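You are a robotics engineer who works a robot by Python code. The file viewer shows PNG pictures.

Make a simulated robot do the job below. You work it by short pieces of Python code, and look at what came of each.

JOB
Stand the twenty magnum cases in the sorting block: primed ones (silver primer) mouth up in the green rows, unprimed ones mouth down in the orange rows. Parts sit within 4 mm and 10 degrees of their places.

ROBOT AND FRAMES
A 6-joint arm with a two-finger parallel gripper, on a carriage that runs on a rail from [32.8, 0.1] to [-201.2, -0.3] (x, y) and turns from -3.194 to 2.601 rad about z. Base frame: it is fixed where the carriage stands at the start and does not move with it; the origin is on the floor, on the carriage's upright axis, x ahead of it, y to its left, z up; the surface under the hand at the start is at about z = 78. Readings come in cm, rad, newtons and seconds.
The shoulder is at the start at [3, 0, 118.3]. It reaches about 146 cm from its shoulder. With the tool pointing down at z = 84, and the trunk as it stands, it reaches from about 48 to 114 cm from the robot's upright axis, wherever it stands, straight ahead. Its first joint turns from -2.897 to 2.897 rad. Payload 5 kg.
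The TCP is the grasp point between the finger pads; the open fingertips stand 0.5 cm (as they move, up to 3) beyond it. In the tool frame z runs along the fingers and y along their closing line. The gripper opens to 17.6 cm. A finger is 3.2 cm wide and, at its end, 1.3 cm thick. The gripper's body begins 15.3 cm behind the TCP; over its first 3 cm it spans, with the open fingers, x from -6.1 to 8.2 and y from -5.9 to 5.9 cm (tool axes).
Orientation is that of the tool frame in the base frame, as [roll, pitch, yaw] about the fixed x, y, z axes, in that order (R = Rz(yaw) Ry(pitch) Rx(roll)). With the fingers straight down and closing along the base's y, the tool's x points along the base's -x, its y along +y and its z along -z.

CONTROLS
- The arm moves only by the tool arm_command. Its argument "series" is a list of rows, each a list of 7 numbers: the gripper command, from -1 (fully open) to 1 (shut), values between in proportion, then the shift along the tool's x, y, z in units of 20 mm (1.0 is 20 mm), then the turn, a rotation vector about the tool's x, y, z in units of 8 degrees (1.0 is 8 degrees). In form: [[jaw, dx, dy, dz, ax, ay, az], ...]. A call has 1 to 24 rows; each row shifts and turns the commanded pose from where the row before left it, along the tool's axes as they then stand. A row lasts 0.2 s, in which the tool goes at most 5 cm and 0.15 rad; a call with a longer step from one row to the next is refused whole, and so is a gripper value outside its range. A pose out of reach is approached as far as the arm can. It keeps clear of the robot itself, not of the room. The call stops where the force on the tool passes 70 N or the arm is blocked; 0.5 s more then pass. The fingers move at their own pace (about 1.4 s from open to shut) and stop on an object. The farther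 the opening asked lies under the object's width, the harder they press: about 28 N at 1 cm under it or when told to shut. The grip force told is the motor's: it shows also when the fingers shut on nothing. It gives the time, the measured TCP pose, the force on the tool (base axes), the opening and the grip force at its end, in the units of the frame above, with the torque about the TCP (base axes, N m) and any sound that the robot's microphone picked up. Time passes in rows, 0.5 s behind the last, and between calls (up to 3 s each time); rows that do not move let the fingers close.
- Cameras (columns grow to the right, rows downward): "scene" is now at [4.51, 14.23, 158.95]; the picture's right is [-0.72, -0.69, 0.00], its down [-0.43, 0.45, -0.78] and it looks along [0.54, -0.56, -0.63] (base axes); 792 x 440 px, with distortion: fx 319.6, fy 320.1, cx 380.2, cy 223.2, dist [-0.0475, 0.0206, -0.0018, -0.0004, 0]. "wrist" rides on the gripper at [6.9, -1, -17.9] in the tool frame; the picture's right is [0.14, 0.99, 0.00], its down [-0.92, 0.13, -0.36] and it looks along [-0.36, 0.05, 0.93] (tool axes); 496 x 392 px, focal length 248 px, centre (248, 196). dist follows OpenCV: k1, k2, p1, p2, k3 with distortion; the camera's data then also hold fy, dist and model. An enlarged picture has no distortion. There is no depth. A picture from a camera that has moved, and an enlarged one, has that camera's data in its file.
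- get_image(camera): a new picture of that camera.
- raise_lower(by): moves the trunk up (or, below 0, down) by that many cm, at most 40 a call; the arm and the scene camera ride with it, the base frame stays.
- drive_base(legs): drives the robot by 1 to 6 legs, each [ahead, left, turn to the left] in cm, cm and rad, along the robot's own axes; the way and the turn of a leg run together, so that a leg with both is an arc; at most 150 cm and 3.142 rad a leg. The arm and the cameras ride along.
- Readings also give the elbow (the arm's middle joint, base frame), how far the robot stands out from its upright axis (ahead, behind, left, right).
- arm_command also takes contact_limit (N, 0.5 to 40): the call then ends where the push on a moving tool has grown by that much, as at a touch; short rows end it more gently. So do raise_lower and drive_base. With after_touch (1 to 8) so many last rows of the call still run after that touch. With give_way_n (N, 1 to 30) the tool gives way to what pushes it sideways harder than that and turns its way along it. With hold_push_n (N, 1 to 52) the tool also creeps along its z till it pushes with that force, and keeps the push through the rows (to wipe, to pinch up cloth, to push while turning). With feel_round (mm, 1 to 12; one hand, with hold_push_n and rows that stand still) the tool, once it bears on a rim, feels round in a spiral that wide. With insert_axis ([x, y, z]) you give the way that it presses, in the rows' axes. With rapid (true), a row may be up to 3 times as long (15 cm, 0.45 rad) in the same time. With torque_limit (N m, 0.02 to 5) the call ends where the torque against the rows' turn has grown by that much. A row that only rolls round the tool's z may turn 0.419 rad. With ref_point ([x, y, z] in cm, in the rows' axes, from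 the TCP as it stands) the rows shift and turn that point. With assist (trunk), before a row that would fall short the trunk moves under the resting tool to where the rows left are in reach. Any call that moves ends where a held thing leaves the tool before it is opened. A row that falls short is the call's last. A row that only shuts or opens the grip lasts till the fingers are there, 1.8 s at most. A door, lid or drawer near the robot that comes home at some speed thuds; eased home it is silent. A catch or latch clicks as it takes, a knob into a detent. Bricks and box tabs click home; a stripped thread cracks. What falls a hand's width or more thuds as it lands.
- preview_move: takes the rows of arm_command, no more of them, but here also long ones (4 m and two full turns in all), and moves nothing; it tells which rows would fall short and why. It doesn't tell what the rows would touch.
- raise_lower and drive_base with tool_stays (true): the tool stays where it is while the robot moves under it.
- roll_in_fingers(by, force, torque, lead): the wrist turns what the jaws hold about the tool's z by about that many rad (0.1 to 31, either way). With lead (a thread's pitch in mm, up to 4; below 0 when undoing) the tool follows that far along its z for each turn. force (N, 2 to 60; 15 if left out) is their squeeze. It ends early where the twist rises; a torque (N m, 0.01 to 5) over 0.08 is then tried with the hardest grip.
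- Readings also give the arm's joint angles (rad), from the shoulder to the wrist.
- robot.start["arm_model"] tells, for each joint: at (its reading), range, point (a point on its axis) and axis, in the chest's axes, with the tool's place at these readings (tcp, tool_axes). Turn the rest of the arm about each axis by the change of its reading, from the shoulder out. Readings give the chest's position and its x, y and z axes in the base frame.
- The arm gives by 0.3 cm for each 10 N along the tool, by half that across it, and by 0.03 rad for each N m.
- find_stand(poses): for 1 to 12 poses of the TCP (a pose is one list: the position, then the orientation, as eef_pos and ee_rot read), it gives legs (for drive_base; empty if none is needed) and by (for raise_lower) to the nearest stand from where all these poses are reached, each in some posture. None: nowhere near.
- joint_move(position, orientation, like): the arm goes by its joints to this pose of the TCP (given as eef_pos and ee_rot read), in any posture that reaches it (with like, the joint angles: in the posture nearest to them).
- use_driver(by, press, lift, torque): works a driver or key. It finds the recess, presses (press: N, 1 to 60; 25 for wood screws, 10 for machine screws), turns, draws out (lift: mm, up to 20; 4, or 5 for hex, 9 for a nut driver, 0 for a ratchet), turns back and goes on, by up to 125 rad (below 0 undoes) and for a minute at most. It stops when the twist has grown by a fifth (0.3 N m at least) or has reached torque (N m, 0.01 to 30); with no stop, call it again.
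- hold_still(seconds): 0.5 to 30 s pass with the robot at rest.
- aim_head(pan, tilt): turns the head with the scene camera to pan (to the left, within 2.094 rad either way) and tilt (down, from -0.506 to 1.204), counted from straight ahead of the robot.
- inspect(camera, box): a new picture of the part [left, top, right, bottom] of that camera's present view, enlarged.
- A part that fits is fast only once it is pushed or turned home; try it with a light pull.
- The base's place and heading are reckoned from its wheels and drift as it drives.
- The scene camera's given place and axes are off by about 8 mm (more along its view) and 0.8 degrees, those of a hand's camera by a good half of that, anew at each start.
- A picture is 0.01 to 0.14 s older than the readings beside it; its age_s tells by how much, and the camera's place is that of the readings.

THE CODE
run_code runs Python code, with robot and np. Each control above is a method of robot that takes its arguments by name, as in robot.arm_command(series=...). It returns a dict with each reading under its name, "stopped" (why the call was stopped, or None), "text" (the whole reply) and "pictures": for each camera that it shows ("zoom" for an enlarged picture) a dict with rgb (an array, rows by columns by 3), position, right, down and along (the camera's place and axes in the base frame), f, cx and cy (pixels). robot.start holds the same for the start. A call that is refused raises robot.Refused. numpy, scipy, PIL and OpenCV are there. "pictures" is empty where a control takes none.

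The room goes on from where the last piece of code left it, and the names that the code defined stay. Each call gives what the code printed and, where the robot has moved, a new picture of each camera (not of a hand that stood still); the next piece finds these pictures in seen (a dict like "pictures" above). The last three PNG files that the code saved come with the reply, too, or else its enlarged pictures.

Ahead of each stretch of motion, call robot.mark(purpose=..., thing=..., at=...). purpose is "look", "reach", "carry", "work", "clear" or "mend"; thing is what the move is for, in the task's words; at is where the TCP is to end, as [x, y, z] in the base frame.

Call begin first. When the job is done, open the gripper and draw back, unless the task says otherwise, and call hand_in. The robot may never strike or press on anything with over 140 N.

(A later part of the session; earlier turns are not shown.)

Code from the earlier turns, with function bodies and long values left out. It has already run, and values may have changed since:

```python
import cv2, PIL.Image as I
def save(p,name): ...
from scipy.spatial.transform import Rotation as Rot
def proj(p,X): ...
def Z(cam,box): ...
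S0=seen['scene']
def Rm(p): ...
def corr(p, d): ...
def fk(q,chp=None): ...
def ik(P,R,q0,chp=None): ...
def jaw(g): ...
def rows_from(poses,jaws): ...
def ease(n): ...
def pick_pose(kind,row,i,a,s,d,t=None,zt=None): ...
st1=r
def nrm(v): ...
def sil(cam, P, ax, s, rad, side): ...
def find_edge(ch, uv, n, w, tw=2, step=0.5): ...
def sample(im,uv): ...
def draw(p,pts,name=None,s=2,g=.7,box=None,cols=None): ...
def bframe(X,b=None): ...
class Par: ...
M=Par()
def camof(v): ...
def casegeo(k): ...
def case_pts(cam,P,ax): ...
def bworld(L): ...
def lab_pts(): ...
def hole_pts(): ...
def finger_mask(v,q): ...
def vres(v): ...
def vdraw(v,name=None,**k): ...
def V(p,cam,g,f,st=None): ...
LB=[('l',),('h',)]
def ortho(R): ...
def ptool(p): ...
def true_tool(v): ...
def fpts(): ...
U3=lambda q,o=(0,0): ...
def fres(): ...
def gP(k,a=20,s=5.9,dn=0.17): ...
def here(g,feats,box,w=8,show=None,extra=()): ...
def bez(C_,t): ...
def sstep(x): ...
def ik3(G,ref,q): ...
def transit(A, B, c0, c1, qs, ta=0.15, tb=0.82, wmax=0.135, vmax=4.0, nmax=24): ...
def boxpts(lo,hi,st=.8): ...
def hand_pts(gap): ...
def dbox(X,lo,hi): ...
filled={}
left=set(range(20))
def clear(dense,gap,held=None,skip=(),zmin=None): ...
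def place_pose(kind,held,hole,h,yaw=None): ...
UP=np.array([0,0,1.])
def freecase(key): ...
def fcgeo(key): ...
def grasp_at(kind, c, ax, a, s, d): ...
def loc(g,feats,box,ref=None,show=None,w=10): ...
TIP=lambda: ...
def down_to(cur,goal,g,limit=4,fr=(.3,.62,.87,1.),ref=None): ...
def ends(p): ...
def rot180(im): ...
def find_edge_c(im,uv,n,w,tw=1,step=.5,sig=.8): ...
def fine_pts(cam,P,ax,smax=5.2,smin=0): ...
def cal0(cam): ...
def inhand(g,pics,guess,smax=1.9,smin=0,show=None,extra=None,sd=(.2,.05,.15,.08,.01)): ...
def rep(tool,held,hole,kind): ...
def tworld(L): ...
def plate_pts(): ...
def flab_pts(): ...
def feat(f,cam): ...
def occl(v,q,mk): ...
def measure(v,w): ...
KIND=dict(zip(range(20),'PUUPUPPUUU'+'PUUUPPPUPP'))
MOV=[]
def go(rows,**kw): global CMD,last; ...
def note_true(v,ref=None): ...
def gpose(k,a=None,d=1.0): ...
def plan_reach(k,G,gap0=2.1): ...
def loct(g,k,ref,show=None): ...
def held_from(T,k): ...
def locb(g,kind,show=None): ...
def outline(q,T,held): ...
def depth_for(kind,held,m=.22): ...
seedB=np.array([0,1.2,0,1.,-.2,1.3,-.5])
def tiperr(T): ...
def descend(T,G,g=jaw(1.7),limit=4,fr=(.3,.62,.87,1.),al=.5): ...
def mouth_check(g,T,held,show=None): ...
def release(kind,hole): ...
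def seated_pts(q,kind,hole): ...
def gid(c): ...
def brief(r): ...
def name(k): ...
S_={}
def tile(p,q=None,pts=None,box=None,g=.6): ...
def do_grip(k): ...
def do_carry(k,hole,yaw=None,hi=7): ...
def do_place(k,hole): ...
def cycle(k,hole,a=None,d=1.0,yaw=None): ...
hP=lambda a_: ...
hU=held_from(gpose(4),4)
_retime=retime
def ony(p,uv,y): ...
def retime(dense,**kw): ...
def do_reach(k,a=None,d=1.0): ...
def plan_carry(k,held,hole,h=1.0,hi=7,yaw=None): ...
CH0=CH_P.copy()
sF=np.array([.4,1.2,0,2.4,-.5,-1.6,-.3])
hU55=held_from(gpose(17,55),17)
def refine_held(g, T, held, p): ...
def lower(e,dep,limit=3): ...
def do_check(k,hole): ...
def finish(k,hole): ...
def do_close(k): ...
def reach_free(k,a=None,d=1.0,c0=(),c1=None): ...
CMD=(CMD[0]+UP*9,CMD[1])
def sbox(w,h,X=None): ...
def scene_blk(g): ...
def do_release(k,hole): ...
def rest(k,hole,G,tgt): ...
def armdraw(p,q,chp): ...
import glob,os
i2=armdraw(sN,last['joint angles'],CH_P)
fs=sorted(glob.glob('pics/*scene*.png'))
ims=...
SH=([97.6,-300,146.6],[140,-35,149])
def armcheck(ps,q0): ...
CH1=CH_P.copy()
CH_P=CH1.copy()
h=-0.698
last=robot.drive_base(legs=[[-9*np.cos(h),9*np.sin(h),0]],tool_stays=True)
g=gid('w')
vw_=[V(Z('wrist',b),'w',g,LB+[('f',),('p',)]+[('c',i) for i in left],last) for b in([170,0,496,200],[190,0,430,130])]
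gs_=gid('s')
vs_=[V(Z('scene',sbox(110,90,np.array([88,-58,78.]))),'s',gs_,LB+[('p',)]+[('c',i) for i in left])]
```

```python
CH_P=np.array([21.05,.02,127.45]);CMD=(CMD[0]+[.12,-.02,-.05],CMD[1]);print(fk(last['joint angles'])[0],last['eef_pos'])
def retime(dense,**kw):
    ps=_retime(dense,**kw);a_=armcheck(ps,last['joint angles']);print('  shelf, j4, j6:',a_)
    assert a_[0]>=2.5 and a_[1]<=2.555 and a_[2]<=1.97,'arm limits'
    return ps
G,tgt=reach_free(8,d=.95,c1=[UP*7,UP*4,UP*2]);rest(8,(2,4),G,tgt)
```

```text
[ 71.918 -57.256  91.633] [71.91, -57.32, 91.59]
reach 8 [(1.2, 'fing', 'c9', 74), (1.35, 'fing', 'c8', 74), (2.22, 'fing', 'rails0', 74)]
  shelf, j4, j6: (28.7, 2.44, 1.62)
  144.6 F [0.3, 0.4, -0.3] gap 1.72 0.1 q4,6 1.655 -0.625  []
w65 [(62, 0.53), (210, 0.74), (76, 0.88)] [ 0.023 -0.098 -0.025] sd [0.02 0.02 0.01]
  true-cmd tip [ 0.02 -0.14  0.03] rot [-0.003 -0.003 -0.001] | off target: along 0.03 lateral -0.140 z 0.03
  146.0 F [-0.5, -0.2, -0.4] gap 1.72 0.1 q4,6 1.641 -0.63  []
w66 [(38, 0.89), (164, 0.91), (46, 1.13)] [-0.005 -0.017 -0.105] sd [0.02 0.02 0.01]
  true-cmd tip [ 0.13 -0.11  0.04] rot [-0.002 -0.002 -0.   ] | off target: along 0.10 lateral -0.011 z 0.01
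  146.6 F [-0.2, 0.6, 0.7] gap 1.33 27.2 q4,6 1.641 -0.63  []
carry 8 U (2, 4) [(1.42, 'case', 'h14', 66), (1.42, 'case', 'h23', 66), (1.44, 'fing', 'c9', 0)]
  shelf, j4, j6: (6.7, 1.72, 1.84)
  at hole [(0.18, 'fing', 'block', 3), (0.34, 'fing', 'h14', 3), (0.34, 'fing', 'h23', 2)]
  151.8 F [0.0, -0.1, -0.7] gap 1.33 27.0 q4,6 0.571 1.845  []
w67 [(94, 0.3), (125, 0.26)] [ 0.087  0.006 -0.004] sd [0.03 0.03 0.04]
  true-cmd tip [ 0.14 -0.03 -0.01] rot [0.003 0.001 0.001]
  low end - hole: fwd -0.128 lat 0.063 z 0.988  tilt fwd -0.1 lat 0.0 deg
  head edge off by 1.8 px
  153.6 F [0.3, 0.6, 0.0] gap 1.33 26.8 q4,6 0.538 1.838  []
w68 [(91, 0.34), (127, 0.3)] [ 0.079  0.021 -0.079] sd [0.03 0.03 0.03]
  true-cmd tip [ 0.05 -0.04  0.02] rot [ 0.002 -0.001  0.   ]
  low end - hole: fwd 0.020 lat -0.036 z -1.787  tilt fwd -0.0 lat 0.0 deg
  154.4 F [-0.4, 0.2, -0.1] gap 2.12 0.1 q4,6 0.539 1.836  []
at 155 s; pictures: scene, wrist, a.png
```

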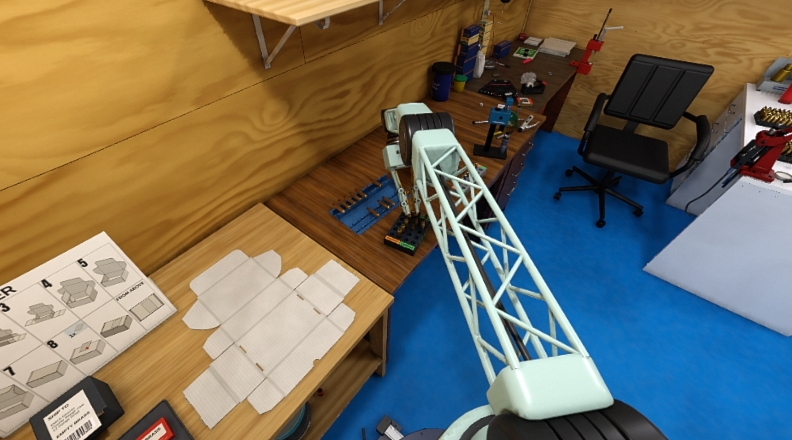

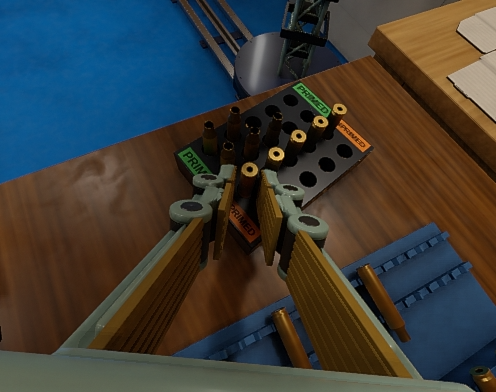

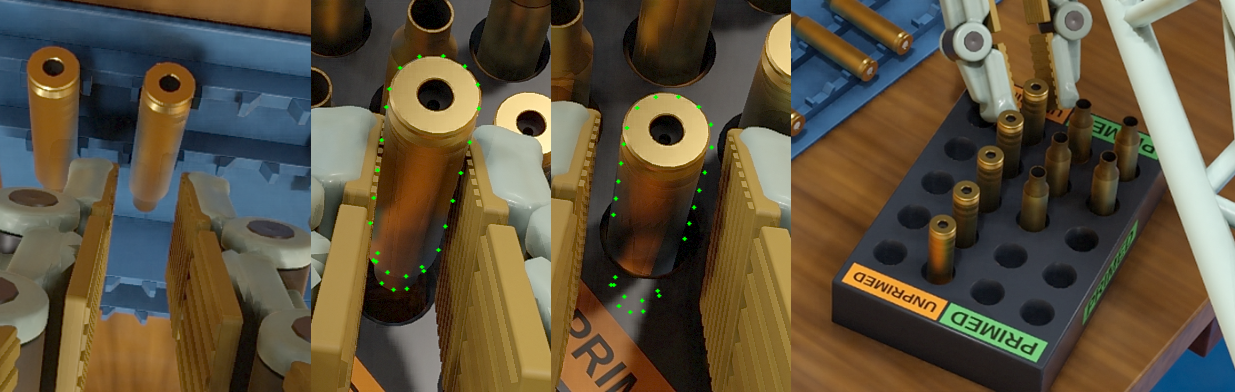

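```python
def armcheck(ps,q0):
    q=np.array(q0,float);best=99;j4=0;j6=0;j4m=9
    for P,R in ps:
        sd_=np.array([.3,1.1,0,2.,-.6,-1.,0]) if R[2,0]<-.3 else seedB if R[2,0]>0.1 else q
        q,e=ik(P,R,sd_);pts=fk(q)[2];t=np.linspace(0,1,8)[:,None]
        X=np.r_[pts[3]+(pts[4]-pts[3])*t,pts[4]+(pts[5]-pts[4])*t];rad=np.r_[np.full(8,7.),np.linspace(7.,5.5,8)]
        best=min(best,(dbox(X,*SH)-rad).min());j4=max(j4,q[3]);j6=max(j6,abs(q[5]));j4m=min(j4m,q[3])
    return round(float(best),1),round(float(j4),2),round(float(j6),2),round(float(j4m),2)
def retime(dense,**kw):
    ps=_retime(dense,**kw);a_=armcheck(ps,last['joint angles']);print('  shelf, j4, j6, j4min:',a_)
    assert a_[0]>=2.5 and a_[1]<=2.555 and a_[2]<=1.97 and a_[3]>.33,'arm limits'
    return ps
def do_reach(k,a=None,d=1.0):
    G=gpose(k,a,d);cl=clear([G],1.7,skip=[k]);bad=[c for c in cl if c[1]!='fing' and c[0]<1.];assert not bad,bad
    A=CMD;back=-nrm(A[1][:,2]*[1,1,0]);tgt=(G[0]+UP*2.1,G[1]);rows=None;X_=np.array([-1.,0,0])
    e1=[UP*10,UP*5,UP*2.5];e2=[UP*7+X_*3,UP*2.5+X_,UP*1.2]
    s1=[back*3.5+UP*1.0,back*4.5+UP*4,back*2+UP*10];s2=[back*3.+UP*1.2,back*3+UP*5,UP*11];s3=[back*1.5+UP*2.5,back*1.5+UP*7,UP*12];s4=[back*2.6+UP*1.4,back*2+UP*6,UP*12-back*2]
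    opts=[(s3,e1,.14,.85),(s3,e2,.14,.9),(s2,e1,.08,.8),(s2,e2,.08,.9)] if A[1][2,0]>0 else [(s1,e1,.12,.85),(s2,e1,.08,.8),(s4,e1,.06,.75)]
    for c0,c1,ta,tb in opts:
        ps,dense,info=transit(A,tgt,c0,c1,last['joint angles'],ta=ta,tb=tb)
        cl0=clear(dense[:14],2.1);cl=clear(dense[14:-6],2.1);print('reach',k,KIND[k],cl0[:3],cl[:2])
        try:
            assert cl[0][0]>.6 and cl0[0][0]>0.0
            rows=rows_from(retime(dense,wmax=.135,v0=.5,v1=.2,nmax=24),[jaw(2.1)]*5+[jaw(1.7)]*24);break
        except AssertionError: pass
    assert rows,'no path'
    robot.mark(purpose='reach',thing=name(k),at=list(map(float,G[0])))
    go(rows);assert not last['stopped']
    T,vs_=loct(gid('w'),k,tgt);S_.update(G=G,T=T,tiles=[tile(vs_[2]['p'],box=(110,40,390,392))])
    assert np.linalg.norm(tiperr(T))<.5 and max(np.std(vres(v)) for v in vs_[:2] if v['m'])<1.5
cycle(14,(1,1),a=20,d=.96)
```

```text
reach 14 P [(0.17, 'fing', 'block', 0), (0.26, 'fing', 'h14', 0), (0.26, 'fing', 'h23', 0)] [(1.76, 'fing', 'h24', 0), (1.88, 'fing', 'c13', 60)]
  shelf, j4, j6, j4min: (8.7, 0.62, 1.9, 0.5)
  157.8 F [0.5, -0.7, -0.2] gap 1.72 0.0 q4,6 0.485 1.492  []
w69 [(145, 0.65), (152, 0.68), (72, 0.89)] [-0.142  0.104 -0.031] sd [0.02 0.03 0.01]
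  true-cmd tip [-0.07 -0.31 -0.05] rot [ 0.002  0.006 -0.   ] | off target: along -0.04 lateral -0.312 z -0.05
  159.2 F [-0.1, -0.1, -0.1] gap 1.72 0.0 q4,6 0.473 1.48  []
w70 [(129, 0.68), (134, 0.73), (63, 1.02)] [-0.117 -0.011  0.009] sd [0.02 0.02 0.01]
  true-cmd tip [-0.   -0.19  0.07] rot [ 0.001  0.003 -0.001] | off target: along 0.02 lateral -0.024 z 0.08
  159.8 F [-0.3, 0.3, 0.4] gap 1.32 27.9 q4,6 0.475 1.48  []
carry 14 P (1, 1) [(0.9, 'fing', 'c13', 0), (1.03, 'case', 'h21', 57), (1.24, 'fing', 'h21', 66)]
  shelf, j4, j6, j4min: (4.8, 2.41, 1.79, 0.48)
  at hole [(0.17, 'fing', 'block', 3), (0.39, 'fing', 'h20', 2), (0.4, 'fing', 'h12', 3)]
  164.7 F [0.4, 0.5, -0.9] gap 1.32 27.6 q4,6 2.377 -1.794  []
w71 [(138, 0.53), (100, 0.43)] [0.061 0.126 0.023] sd [0.02 0.02 0.04]
  true-cmd tip [-0.1   0.17 -0.02] rot [ 0.002 -0.001  0.   ]
  slide 0.058, head edge off 1.6 px
  slide 0.000, head edge off -0.7 px
  low end - hole: fwd -0.185 lat 0.089 z 1.334  tilt fwd 0.0 lat -0.0 deg
  scene fit 148 0.76 [-0.02 -0.01  0.01]
  mouth seen - predicted: fwd 0.147 lat -0.012 (area 495)
  166.2 F [0.6, -0.4, 0.2] gap 1.32 28.2 q4,6 2.356 -1.789 STOP: stopped in row 5: the force on the tool changed by as much as was asked; the commanded pose now lies on the row's line, as far along as the tool got []
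w73 [(99, 0.6), (76, 0.52)] [ 0.01   0.031 -0.051] sd [0.02 0.02 0.05]
  true-cmd tip [0.17 0.17 0.1 ] rot [-0.     0.003  0.001]
  low end - hole: fwd 0.077 lat 0.033 z -0.051  tilt fwd 0.3 lat -0.0 deg
HALT rry(k,hole,yaw);do_place(k,hole)
                                                         ~~~~~~~~^^^^^^^^
  File "code60", line 53, in do_place
    assert not last['stopped'] and e[2]<-dep+.22 and np.linalg.norm(e[:2])<.22 and np.linalg.norm(last['ft_force'])<3.5
           ^^^^^^^^^^^^^^^^^^^^^^^^^^^^^^^^^^^^^^^^^^^^^^^^^^^^^^^^^^^^^^^^^^^^^^^^^^^^^^^^^^^^^^^^^^^^^^^^^^^^^^^^^^^^
AssertionError
at 166 s; pictures: scene, wrist, a.png
```

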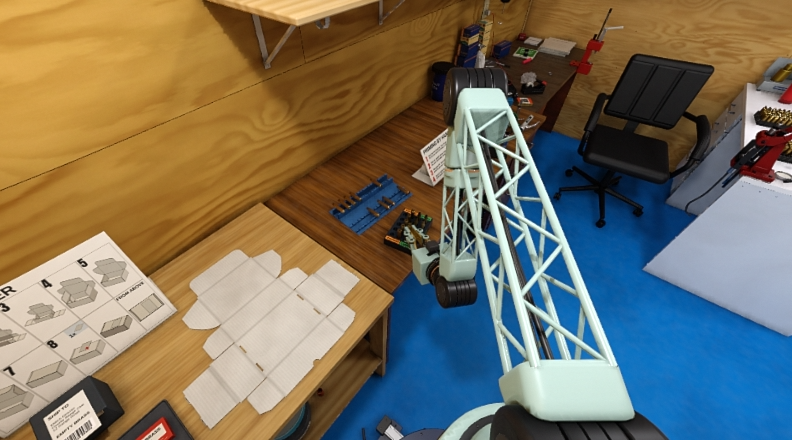

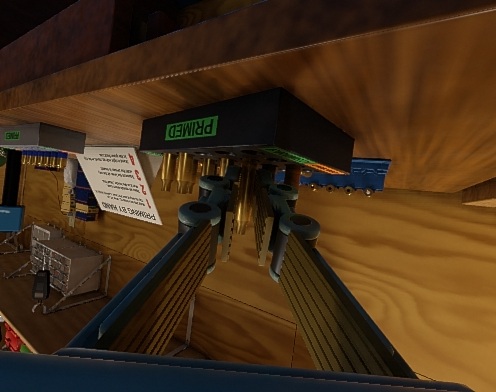

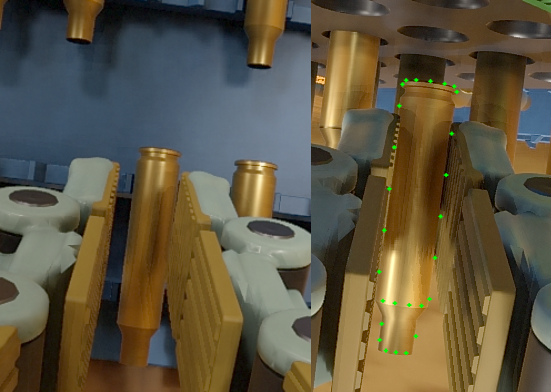

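```python
k,hole=14,(1,1);T=S_['T'];g=S_['g'];p=Z('wrist',[205,135,295,245])
h2=refine_held(g,T,S_['held'],p);d=mouth_check(gid('s'),T,h2,'b.png');e=rep(T,h2,hole,'P')
Wh=Z('wrist',[222,135,284,184]);q=camof(V(Wh,'w',g,[]));draw(q,[outline(q,T,h2),proj(q,hole_pts()[0])],'c.png',g=.5)
```

```text
slide 0.001, head edge off 2.9 px
  slide 0.000, head edge off 2.9 px
  scene fit 148 0.64 [-0.02  0.01  0.01]
  mouth seen - predicted: fwd 0.080 lat -0.011 (area 465)
  low end - hole: fwd 0.077 lat 0.033 z -0.050  tilt fwd 0.3 lat -0.0 deg
at 166 s; pictures: b.png, c.png
```

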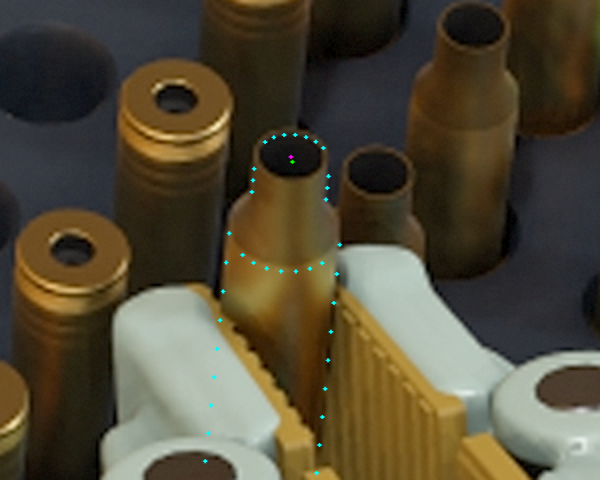

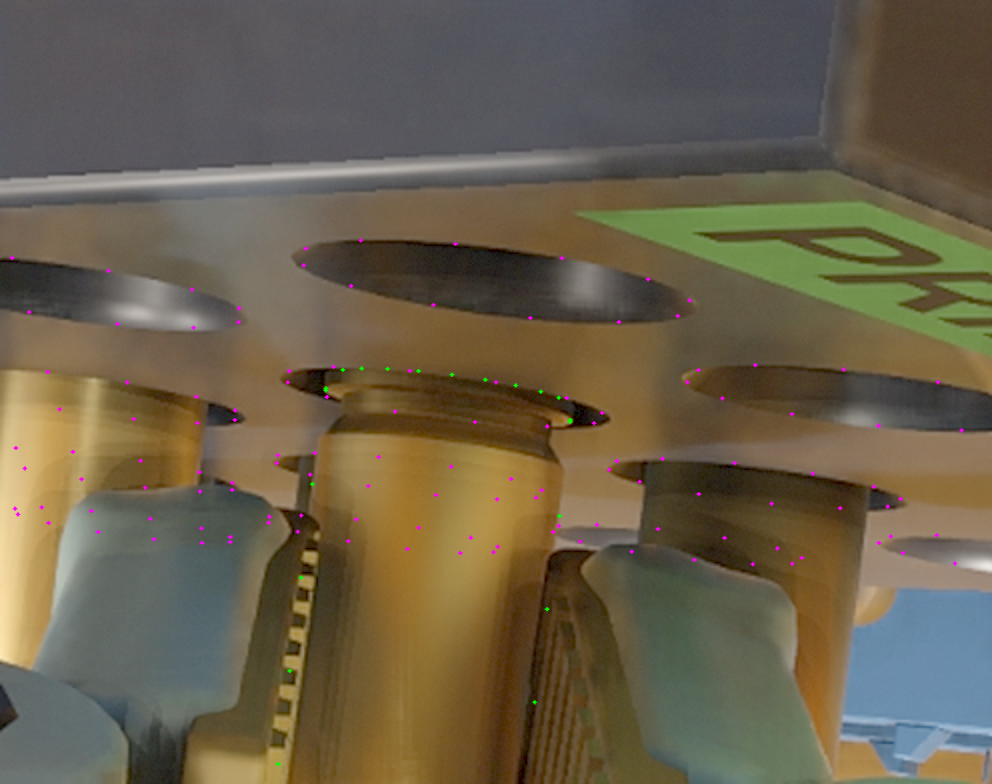

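```python
f_=nrm(T[1][:,2]*[1,1,0]);CMD=(T[0]-np.array([.03,.02,0]),MOV[-2]['cmd'][1])
dep=depth_for('P',h2,.15);print(dep)
ps=[CMD,(CMD[0]-f_*.11,CMD[1])]+[(CMD[0]-f_*.11-UP*x*(dep-.05),CMD[1]) for x in(.35,.75,1)]
go(rows_from(ps,[1]*4),contact_limit=3);g=gid('w');T,vs_=locb(g,'P');e=rep(T,h2,hole,'P');S_.update(T=T,e=e,g=g)
if not last['stopped'] and e[2]<-.38: do_release(k,hole);save(np.hstack(S_['tiles'][2:]),'a.png')
```

```text
0.5604898128329365
  167.4 F [-1.3, 1.4, -0.5] gap 1.32 27.7 q4,6 2.347 -1.791  []
w75 [(95, 0.64), (80, 0.6)] [-0.017  0.05   0.028] sd [0.02 0.02 0.05]
  true-cmd tip [ 0.03 -0.06 -0.08] rot [0.005 0.003 0.002]
  low end - hole: fwd 0.017 lat -0.033 z -0.631  tilt fwd 0.3 lat -0.0 deg
  168.2 F [-0.6, 0.4, -0.2] gap 2.14 0.0 q4,6 2.347 -1.789  []
at 168 s; pictures: scene, wrist, a.png
```

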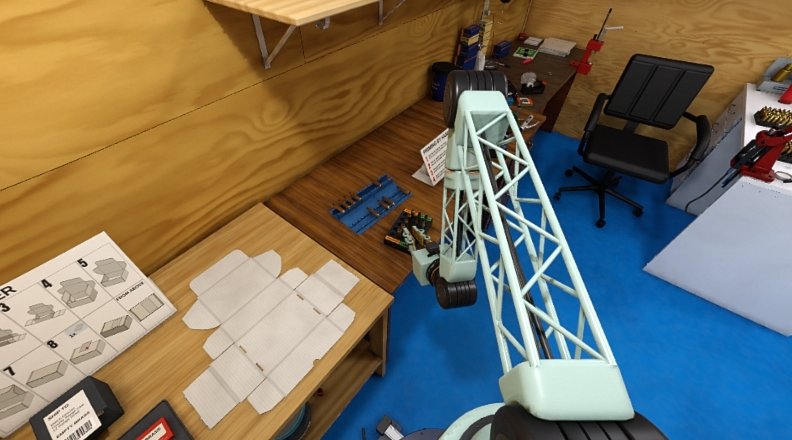

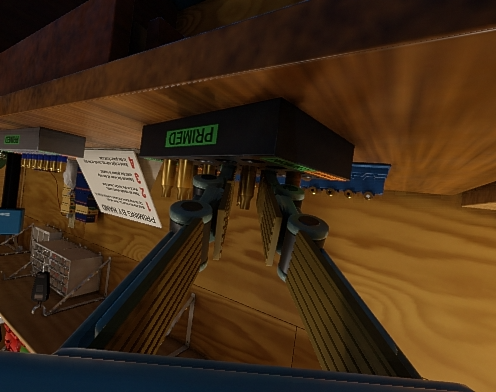

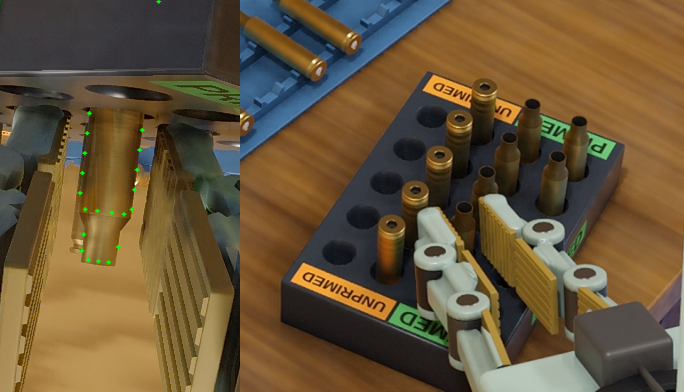

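```python
def do_check(k,hole):
    kind=KIND[k];held=S_['held'];g=gid('w');T,vs_=locb(g,kind)
    p=Z('wrist',[205,135,295,245] if kind=='P' else [210,145,290,220]);q=camof(V(p,'w',g,[]));S_['tiles'].append(tile(p,q,[outline(q,T,held)[::2]],(130,0,370,392)))
    S_['T']=T
    if kind=='P':
        h2=refine_held(g,T,held,p);assert np.linalg.norm(h2[0]-held[0])<.2;S_['held']=held=h2;S_['e']=e=rep(T,held,hole,kind)
        d=mouth_check(gid('s'),T,held);S_['d']=d;assert np.linalg.norm(d)<.2
        e[:2]+=(.7*d[0]*nrm(T[1][:,2]*[1,1,0]))[:2]
    else:
        S_['e']=e=rep(T,held,hole,kind)
        v=V(p,'w',g,[('y',lambda cam:fine_pts(cam,T[0]+T[1]@held[0],T[1]@held[1]))],last);measure(v,8);i=v['m'][0][1];rs=vres(v)
        sel=(i>=30)&(i<39);sh=np.median(rs[sel]) if sel.sum()>2 else 9;print('  head edge off by %.1f px'%sh);assert abs(sh)<5
    assert np.linalg.norm(e[:2])<.45
cycle(9,(3,0),a=48,d=.95)
```

```text
reach 9 U [(0.16, 'fing', 'block', 0), (0.35, 'fing', 'h11', 3), (0.42, 'fing', 'h20', 0)] [(1.03, 'fing', 'h11', 7), (1.45, 'fing', 'h12', 11)]
  shelf, j4, j6, j4min: (28.9, 2.42, 1.84, 1.61)
  171.8 F [0.0, -0.3, -0.5] gap 1.71 0.1 q4,6 1.604 -0.677  []
w76 [(39, 0.78), (167, 0.83), (47, 1.24)] [-0.01   0.013 -0.047] sd [0.02 0.02 0.02]
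  true-cmd tip [-0.   -0.17 -0.07] rot [-0.003 -0.003  0.001] | off target: along 0.01 lateral -0.169 z -0.07
  173.2 F [-0.2, 0.3, 0.6] gap 1.71 0.0 q4,6 1.59 -0.681  []
w77 [(28, 0.98), (148, 0.99), (34, 1.27)] [-0.075 -0.007  0.049] sd [0.02 0.02 0.02]
  true-cmd tip [ 0.11 -0.12 -0.03] rot [-0.003 -0.001  0.001] | off target: along 0.09 lateral -0.008 z -0.01
  173.8 F [-0.4, 0.6, -0.5] gap 1.32 27.4 q4,6 1.59 -0.681  []
carry 9 U (3, 0) [(1.41, 'case', 'h20', 66), (1.78, 'fing', 'h21', 66), (2.13, 'case', 'block', 66)]
  shelf, j4, j6, j4min: (6.1, 1.74, 1.52, 1.06)
  at hole [(0.18, 'fing', 'block', 3), (0.32, 'fing', 'h20', 3), (0.33, 'fing', 'h21', 3)]
  179.2 F [-0.1, 0.1, 0.3] gap 1.32 27.1 q4,6 1.058 1.511  []
w78 [(77, 0.34), (36, 0.25)] [0.028 0.093 0.089] sd [0.03 0.03 0.04]
  true-cmd tip [0.14 0.04 0.15] rot [ 0.001 -0.001 -0.005]
  low end - hole: fwd -0.088 lat 0.121 z 1.150  tilt fwd -0.0 lat 0.0 deg
  head edge off by -4.9 px
  180.9 F [1.7, 0.7, 0.7] gap 1.32 27.6 q4,6 1.033 1.494  []
w79 [(77, 0.43), (37, 0.28)] [ 0.085  0.061 -0.038] sd [0.03 0.03 0.03]
  true-cmd tip [ 0.14 -0.13  0.04] rot [ 0.002 -0.003 -0.005]
  low end - hole: fwd -0.130 lat -0.078 z -1.902  tilt fwd 0.1 lat 0.0 deg
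  181.7 F [-0.1, 0.0, -0.7] gap 2.13 0.0 q4,6 1.035 1.494  []
at 182 s; pictures: scene, wrist, a.png
```

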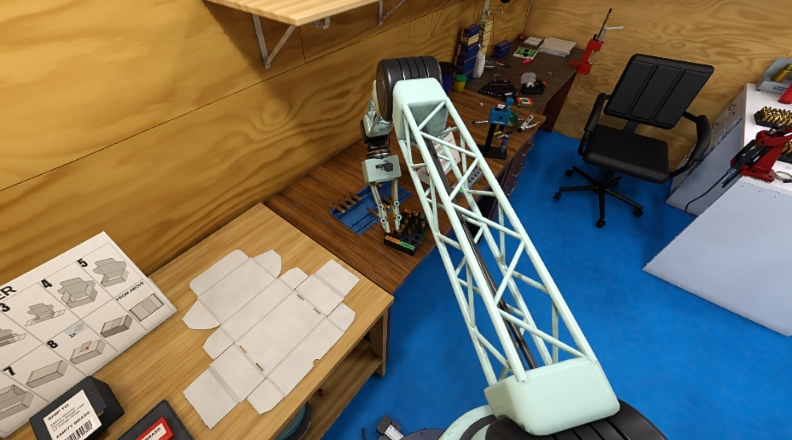

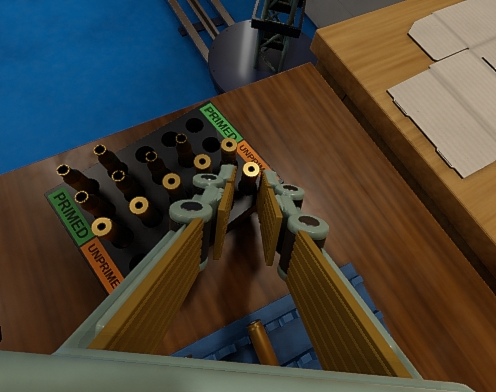

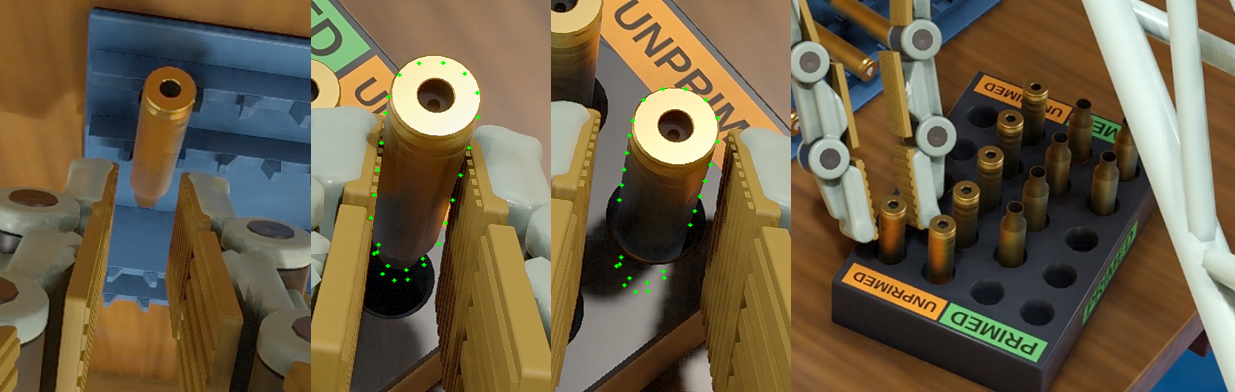

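```python
cycle(10,(0,2),a=21,d=.96)
```

```text
reach 10 P [(0.1, 'fing', 'block', 0), (0.25, 'fing', 'h21', 0), (0.26, 'fing', 'h20', 0)] [(1.73, 'fing', 'h30', 0), (1.88, 'fing', 'c11', 60)]
  shelf, j4, j6, j4min: (2.7, 1.05, 1.55, 0.82)
  185.0 F [-0.2, -0.3, 0.0] gap 1.66 0.1 q4,6 0.82 1.318  []
w80 [(146, 0.63), (36, 0.47), (47, 0.65)] [-0.022  0.108 -0.134] sd [0.02 0.03 0.02]
  true-cmd tip [ 0.05 -0.16 -0.09] rot [0.002 0.002 0.002] | off target: along 0.06 lateral -0.157 z -0.09
  186.5 F [0.1, 0.0, -0.4] gap 1.66 0.0 q4,6 0.806 1.307  []
w81 [(120, 0.68), (27, 0.56), (42, 0.9)] [-0.061  0.052 -0.04 ] sd [0.02 0.02 0.02]
  true-cmd tip [ 0.15 -0.17 -0.03] rot [ 0.002 -0.     0.001] | off target: along 0.11 lateral -0.068 z 0.00
  187.1 F [0.0, -0.1, 0.5] gap 1.35 28.2 q4,6 0.808 1.307  []
carry 10 P (0, 2) [(0.89, 'case', 'h12', 57), (1.03, 'fing', 'c11', 0), (1.23, 'fing', 'h11', 63)]
  shelf, j4, j6, j4min: (1.9, 2.4, 1.72, 0.81)
carry 10 P (0, 2) [(1.03, 'fing', 'c11', 0), (1.15, 'case', 'h12', 60), (1.27, 'fing', 'h11', 65)]
  shelf, j4, j6, j4min: (2.0, 2.41, 1.72, 0.81)
carry 10 P (0, 2) [(1.04, 'fing', 'c11', 0), (1.26, 'case', 'h12', 62), (1.28, 'fing', 'h11', 65)]
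  shelf, j4, j6, j4min: (1.8, 2.41, 1.72, 0.81)
HALT Traceback (most recent call last):
  File "code60", line 61, in cycle
    try: do_reach(k,a,d);do_grip(k);do_carry(k,hole,yaw);do_place(k,hole)
                                    ~~~~~~~~^^^^^^^^^^^^
  File "code60", line 36, in do_carry
    assert rows
           ^^^^
AssertionError
at 187 s; pictures: scene, wrist, a.png
```

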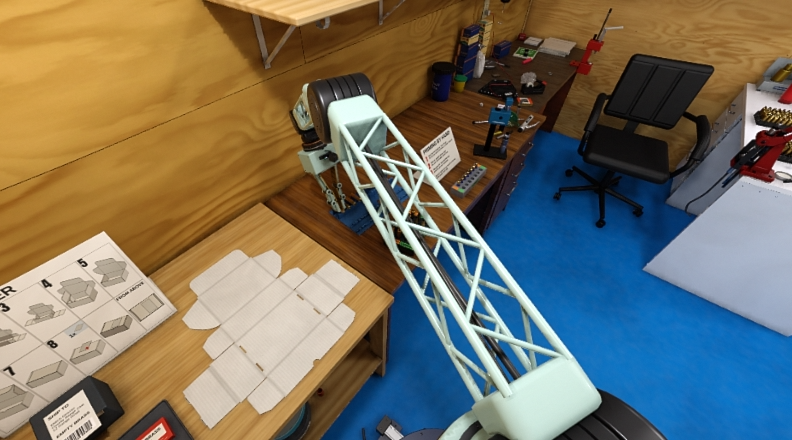

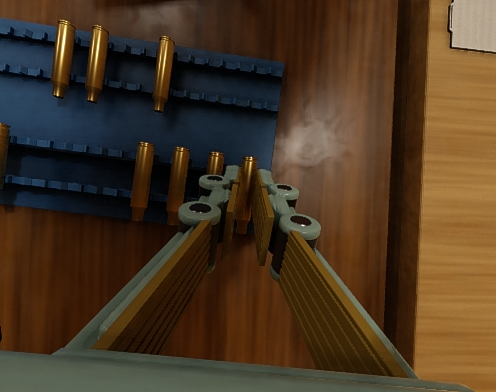

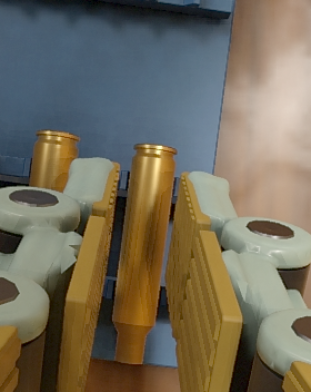

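```python
k,hole=10,(0,2);held=S_['held'];tgt=place_pose('P',held,hole,1.3);X_=np.array([-1.,0,0]);cands=[]
for c0 in([UP*4,UP*3.5+X_*5,UP*2+X_*12],[UP*3.5,UP*3+X_*7,UP*4+X_*16],[UP*4,UP*4+X_*3,UP*3+X_*9]):
    for ta in(.07,.14):
        ps,dense,info=transit(CMD,tgt,c0,[UP*11,UP*8,UP*2.5],last['joint angles'],ta=ta,tb=.85)
        cl=clear(dense[6:-6],1.32,held,skip=[k]);cl0=clear(dense[:6],1.32,held,skip=[k]);ps=_retime(dense,wmax=.12,v0=.35,v1=.2,a0=.25,nmax=24);a_=armcheck(ps,last['joint angles'])
        rows=rows_from(ps,[1]*24);mr=(np.linalg.norm(np.array(rows)[:,4:],axis=1)*np.radians(8)).max();print(ta,a_,cl[:2],round(mr,3),np.round([p+R@TIP()-ps[0][0]-ps[0][1]@TIP() for p,R in ps[1:4]],1).tolist())
        if cl[0][0]>.7 and mr<.145: cands.append((a_[0],rows))
best=max(cands,key=lambda c:c[0]);print(best[0])
if best[0]>=2.8:
    robot.mark(purpose='carry',thing=name(k),at=list(map(float,tgt[0]-UP*1.9)))
    go(best[1])
    if not last['stopped']: left.discard(k);do_check(k,hole);finish(k,hole)
```

```text
0.07 (2.5, 2.42, 1.72, 0.81) [(0.6, 'fing', 'c11', 0), (1.27, 'case', 'rails1', 0)] 0.117 [[-0.0, -0.0, 0.5], [-0.2, -0.0, 1.1], [-0.8, -0.0, 1.9]]
0.14 (2.9, 2.42, 1.72, 0.81) [(0.6, 'fing', 'c11', 0), (1.27, 'case', 'rails1', 0)] 0.121 [[-0.0, -0.0, 0.5], [-0.2, -0.0, 1.2], [-0.9, -0.0, 1.9]]
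0.07 (2.7, 2.42, 1.72, 0.81) [(0.5, 'fing', 'c11', 0), (1.09, 'case', 'rails1', 0)] 0.119 [[-0.1, -0.0, 0.5], [-0.4, -0.0, 1.1], [-1.1, -0.0, 1.7]]
0.14 (3.1, 2.42, 1.72, 0.81) [(0.5, 'fing', 'c11', 0), (1.09, 'case', 'rails1', 0)] 0.123 [[-0.1, -0.0, 0.5], [-0.4, -0.0, 1.1], [-1.2, -0.0, 1.8]]
0.07 (2.3, 2.42, 1.72, 0.81) [(0.64, 'fing', 'c11', 0), (1.29, 'fing', 'h11', 68)] 0.116 [[-0.0, -0.0, 0.5], [-0.1, -0.0, 1.1], [-0.6, -0.0, 2.0]]
0.14 (2.5, 2.41, 1.72, 0.81) [(0.64, 'fing', 'c11', 0), (1.29, 'fing', 'h11', 68)] 0.119 [[-0.0, -0.0, 0.5], [-0.2, -0.0, 1.2], [-0.6, -0.0, 2.0]]
Traceback (most recent call last):
  File "code87", line 9, in <module>
    best=max(cands,key=lambda c:c[0]);print(best[0])
ValueError: max() iterable argument is empty
at 187 s; pictures: none, as the robot has not moved
```

```python
ps,dense,info=transit(CMD,tgt,[UP*4,UP*3.5+X_*5,UP*2+X_*12],[UP*11,UP*8,UP*2.5],last['joint angles'],ta=.14,tb=.85)
print(clear(dense[12:-6],1.32,held,skip=[k])[:4])
rows=rows_from(retime(dense,wmax=.12,v0=.35,v1=.2,a0=.25,nmax=24),[1]*24)
robot.mark(purpose='carry',thing=name(k),at=list(map(float,tgt[0]-UP*1.9)))
go(rows)
if not last['stopped']: left.discard(k);do_check(k,hole);finish(k,hole)
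```

```text
[(1.2, 'fing', 'c11', 0), (1.29, 'fing', 'h11', 62), (1.33, 'case', 'h12', 59), (1.4, 'fing', 'h03', 62)]
  shelf, j4, j6, j4min: (2.9, 2.42, 1.72, 0.81)
  192.4 F [0.8, 0.4, -0.7] gap 1.35 28.2 q4,6 2.353 -1.723  []
w82 [(140, 0.54), (120, 0.5)] [ 0.153  0.007 -0.003] sd [0.02 0.02 0.03]
  true-cmd tip [ 0.05 -0.08  0.  ] rot [ 0.001 -0.002  0.001]
  slide 0.063, head edge off 2.4 px
  slide 0.000, head edge off -0.1 px
  low end - hole: fwd 0.087 lat -0.031 z 1.367  tilt fwd -0.1 lat -0.0 deg
  scene fit 164 0.62 [-0.02  0.   -0.02]
  mouth seen - predicted: fwd 0.138 lat -0.008 (area 485)
  194.0 F [0.5, -0.3, 0.1] gap 1.35 27.6 q4,6 2.33 -1.733  []
w84 [(87, 0.35), (74, 0.43)] [-0.     0.077 -0.015] sd [0.02 0.02 0.04]
  true-cmd tip [ 0.05 -0.02 -0.04] rot [ 0.001 -0.002  0.001]
  low end - hole: fwd -0.106 lat 0.030 z -0.699  tilt fwd -0.0 lat -0.0 deg
  194.8 F [0.0, 0.9, 0.5] gap 2.11 0.0 q4,6 2.33 -1.733  []
at 195 s; pictures: scene, wrist, a.png
```

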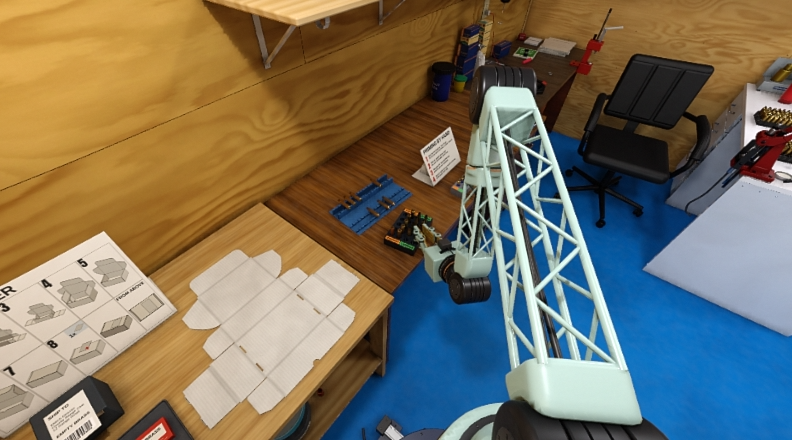

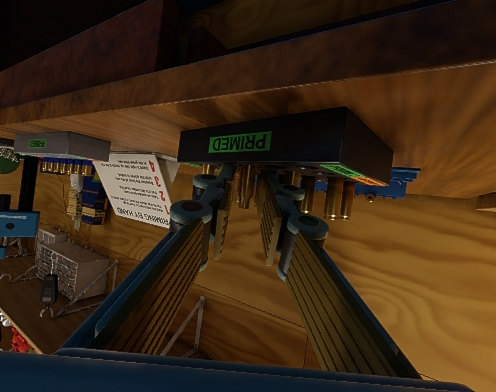

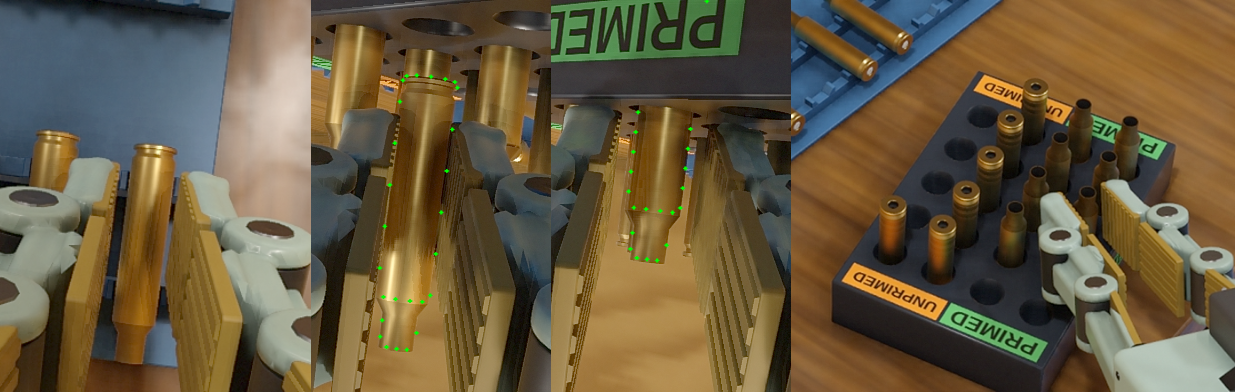

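```python
for k in(6,5,3):
    print(k,[(a_,armcheck([gpose(k,a_)],seedB)[3]) for a_ in(22,25,28,32)])
for hl in((1,0),(0,1),(0,0)):
    print(hl,[(a_,armcheck([place_pose('P',hP(a_),hl,h) for h in(-.6,6)],sF)[1:3]) for a_ in(22,25,28,32)])
cycle(17,(3,1),a=50,d=.95)
```

```text
6 [(22, 0.81), (25, 0.72), (28, 0.6), (32, 0.37)]
5 [(22, 0.9), (25, 0.81), (28, 0.71), (32, 0.55)]
3 [(22, 1.03), (25, 0.96), (28, 0.88), (32, 0.76)]
(1, 0) [(22, (2.48, 1.82)), (25, (2.49, 1.74)), (28, (2.49, 1.67)), (32, (2.49, 1.56))]
(0, 1) [(22, (2.46, 1.77)), (25, (2.47, 1.7)), (28, (2.47, 1.63)), (32, (2.47, 1.52))]
(0, 0) [(22, (2.5, 1.84)), (25, (2.51, 1.77)), (28, (2.52, 1.69)), (32, (2.52, 1.59))]
reach 17 U [(0.15, 'fing', 'block', 0), (0.34, 'fing', 'h02', 3), (0.45, 'fing', 'h11', 0)] [(0.59, 'fing', 'h02', 6), (1.13, 'fing', 'h11', 6)]
reach 17 U [(0.15, 'fing', 'block', 0), (0.34, 'fing', 'h02', 3), (0.45, 'fing', 'h11', 0)] [(0.47, 'fing', 'h02', 4), (1.09, 'fing', 'h11', 3)]
reach 17 U [(0.15, 'fing', 'block', 0), (0.34, 'fing', 'h02', 4), (0.45, 'fing', 'h11', 0)] [(0.38, 'fing', 'h02', 2), (1.0, 'fing', 'h11', 1)]
HALT Traceback (most recent call last):
  File "code60", line 61, in cycle
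    try: do_reach(k,a,d);do_grip(k);do_carry(k,hole,yaw);do_place(k,hole)
         ~~~~~~~~^^^^^^^
  File "code82", line 27, in do_reach
    assert rows,'no path'
           ^^^^
AssertionError: no path
at 195 s; pictures: none, as the robot has not moved
```

```python
def do_reach(k,a=None,d=1.0):
    G=gpose(k,a,d);cl=clear([G],1.7,skip=[k]);bad=[c for c in cl if c[1]!='fing' and c[0]<1.];assert not bad,bad
    A=CMD;back=-nrm(A[1][:,2]*[1,1,0]);tgt=(G[0]+UP*2.1,G[1]);rows=None;X_=np.array([-1.,0,0])
    e1=[UP*10,UP*5,UP*2.5];e2=[UP*7+X_*3,UP*2.5+X_,UP*1.2]
    s1=[back*3.5+UP*1.0,back*4.5+UP*4,back*2+UP*10];s2=[back*3.+UP*1.2,back*3+UP*5,UP*11];s3=[back*1.5+UP*2.5,back*1.5+UP*7,UP*12]
    s5=[back*3.5+UP*1.2,back*4+UP*3.5,back*3.5+UP*8,back*1+UP*12];s6=[back*3+UP*1.4,back*3+UP*4.5,back*2+UP*9,UP*12]
    opts=[(s3,e1,.14,.85),(s3,e2,.14,.9),(s2,e1,.08,.8),(s2,e2,.08,.9)] if A[1][2,0]>0 else [(s5,e1,.15,.85),(s6,e1,.12,.85),(s1,e1,.12,.85),(s6,e1,.08,.8)]
    for c0,c1,ta,tb in opts:
        ps,dense,info=transit(A,tgt,c0,c1,last['joint angles'],ta=ta,tb=tb)
        cl0=clear(dense[:14],2.1);cl=clear(dense[14:-6],2.1);print('reach',k,KIND[k],cl0[:3],cl[:2])
        try:
            assert cl[0][0]>.6 and cl0[0][0]>0.0
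            rows=rows_from(retime(dense,wmax=.135,v0=.5,v1=.2,nmax=24),[jaw(2.1)]*5+[jaw(1.7)]*24);break
        except AssertionError: pass
    assert rows,'no path'
    robot.mark(purpose='reach',thing=name(k),at=list(map(float,G[0])))
    go(rows);assert not last['stopped']
    T,vs_=loct(gid('w'),k,tgt);S_.update(G=G,T=T,tiles=[tile(vs_[2]['p'],box=(110,40,390,392))])
    assert np.linalg.norm(tiperr(T))<.5 and max(np.std(vres(v)) for v in vs_[:2] if v['m'])<1.5
def plan_carry(k,held,hole,h=1.0,hi=7,yaw=None):
    tgt=place_pose(KIND[k],held,hole,h,yaw);X_=np.array([-1.,0,0])
    for c0,ta in(([UP*4,UP*8,UP*10],.11),([UP*4,UP*5+X_*2,UP*6+X_*7],.12),([UP*4,UP*4+X_*4,UP*4+X_*10],.14)):
        ps,dense,info=transit(CMD,tgt,c0,[UP*hi,UP*hi*.7,UP*2],last['joint angles'],ta=ta,tb=.85)
        cl=clear(dense[10:-6],1.32,held,skip=[k]);print('carry',k,KIND[k],hole,cl[:3])
        try:
            assert cl[0][0]>.6,'path'
            rows=rows_from(retime(dense,wmax=.12,v0=.35,v1=.2,a0=.25,nmax=24),[1]*24)
            assert (np.linalg.norm(np.array(rows)[:,4:],axis=1)*np.radians(8)).max()<.149
            return rows,tgt
        except AssertionError: pass
    assert False
cycle(17,(3,1),a=50,d=.95)
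```

```text
reach 17 U [(0.15, 'fing', 'block', 0), (0.34, 'fing', 'h02', 2), (0.45, 'fing', 'h11', 0)] [(2.03, 'fing', 'h02', 0), (2.19, 'fing', 'c17', 60)]
  shelf, j4, j6, j4min: (23.0, 2.42, 1.77, 1.57)
  198.7 F [-0.8, -0.6, 0.4] gap 1.74 0.1 q4,6 1.564 -0.646  []
w85 [(15, 0.61), (83, 0.66), (18, 0.43)] [-0.033  0.12   0.013] sd [0.02 0.02 0.02]
  true-cmd tip [ 0.04 -0.18 -0.14] rot [ 0.002  0.006 -0.003] | off target: along 0.06 lateral -0.179 z -0.14
  200.0 F [-0.5, -0.8, 0.5] gap 1.74 0.0 q4,6 1.552 -0.653  []
w86 [(13, 0.6), (71, 0.68), (11, 0.71)] [ 0.119  0.054 -0.06 ] sd [0.02 0.02 0.02]
  true-cmd tip [ 0.05 -0.12 -0.11] rot [ 0.001  0.005 -0.004] | off target: along 0.01 lateral -0.012 z -0.06
  200.8 F [-0.1, -0.8, 1.1] gap 1.36 27.8 q4,6 1.552 -0.653  []
carry 17 U (3, 1) [(1.42, 'case', 'h21', 64), (1.42, 'case', 'h30', 64), (1.84, 'fing', 'h22', 64)]
  shelf, j4, j6, j4min: (5.1, 1.67, 1.54, 1.01)
  at hole [(0.18, 'fing', 'block', 3), (0.28, 'fing', 'h21', 3), (0.28, 'fing', 'h30', 3)]
  206.1 F [0.6, -1.0, -0.4] gap 1.36 27.8 q4,6 0.998 1.527  []
w87 [(75, 0.3), (52, 0.25)] [ 0.067 -0.006 -0.023] sd [0.03 0.03 0.04]
  true-cmd tip [ 0.25 -0.01 -0.07] rot [ 0.001 -0.001 -0.003]
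  low end - hole: fwd -0.206 lat 0.142 z 0.932  tilt fwd 0.0 lat 0.0 deg
  head edge off by -5.3 px
HALT discard(k);do_check(k,hole)
                                                        ~~~~~~~~^^^^^^^^
  File "code85", line 13, in do_check
    sel=(i>=30)&(i<39);sh=np.median(rs[sel]) if sel.sum()>2 else 9;print('  head edge off by %.1f px'%sh);assert abs(sh)<5
                                                                                                                 ^^^^^^^^^
AssertionError
at 206 s; pictures: scene, wrist, a.png
```

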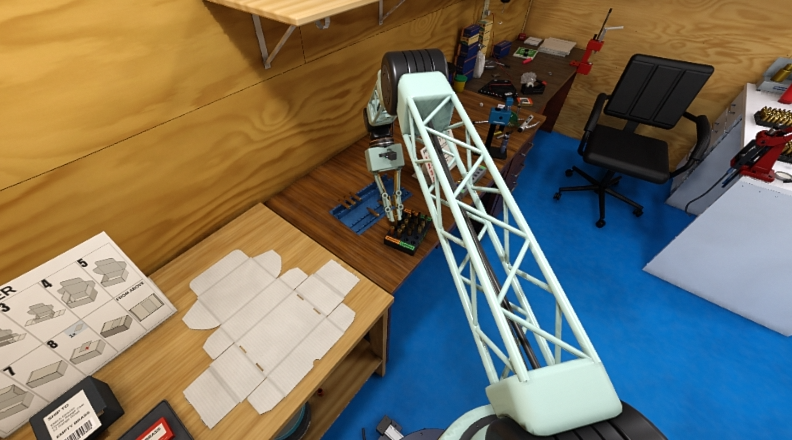

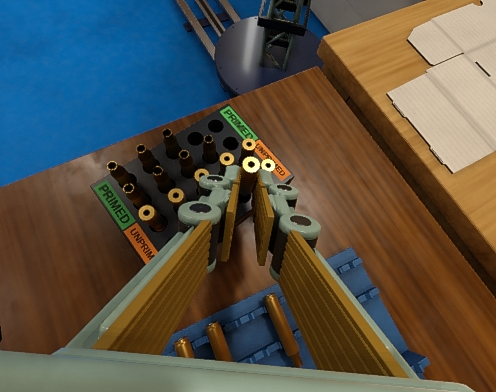

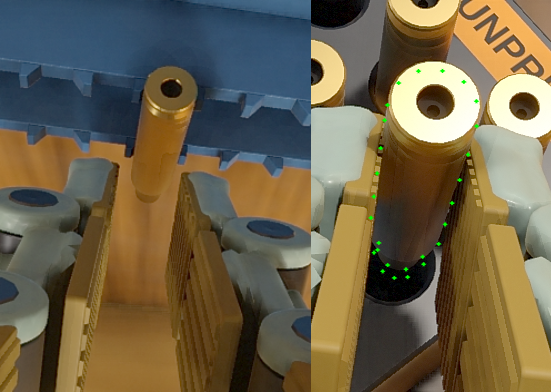

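```python
def refine_U(g,T,held,p):
    n_=np.array([held[1][2],0,-held[1][0]]);n_=n_*np.sign(n_[2]);tot=0
    for w in(16,5,3):
        v=V(p,'w',g,[('y',lambda cam,h=held:fine_pts(cam,T[0]+T[1]@h[0],T[1]@h[1]))],last);measure(v,w);i=v['m'][0][1];r0=vres(v);sel=(i>=32)&(i<37)
        h2=(held[0]+n_*.1,held[1]);v['m']=[(('y',lambda cam:fine_pts(cam,T[0]+T[1]@h2[0],T[1]@h2[1])),)+v['m'][0][1:]];r1=vres(v)
        assert sel.sum()>=2
        s_=-np.median(r0[sel]/(r1-r0)[sel])*.1;held=(held[0]+n_*s_,held[1]);tot+=s_
    print('  seat shift toward the tips %.3f'%tot);assert abs(tot)<.22
    return held
k,hole=17,(3,1);T=S_['T'];g='w87';p=Z('wrist',[210,145,290,220]);h2=refine_U(g,T,S_['held'],p);e=rep(T,h2,hole,'U')
q=camof(V(p,'w',g,[]));i1=draw(q,[outline(q,T,h2)],s=2,box=(130,0,370,392))
vS=scene_blk(gid('s'));q=camof(vS);c0=proj(q,T[0]+T[1]@(h2[0]+h2[1]*3.3))[0].astype(int);i2=draw(q,[outline(q,T,h2)],s=4,box=(c0[0]-70,c0[1]-98,c0[0]+70,c0[1]+98))
save(np.hstack([i1,i2]),'b.png')
```

```text
seat shift toward the tips 0.136
  low end - hole: fwd -0.070 lat 0.142 z 0.932  tilt fwd 0.0 lat 0.0 deg
  scene fit 170 0.44 [-0.01 -0.01  0.02]
at 206 s; pictures: b.png
```

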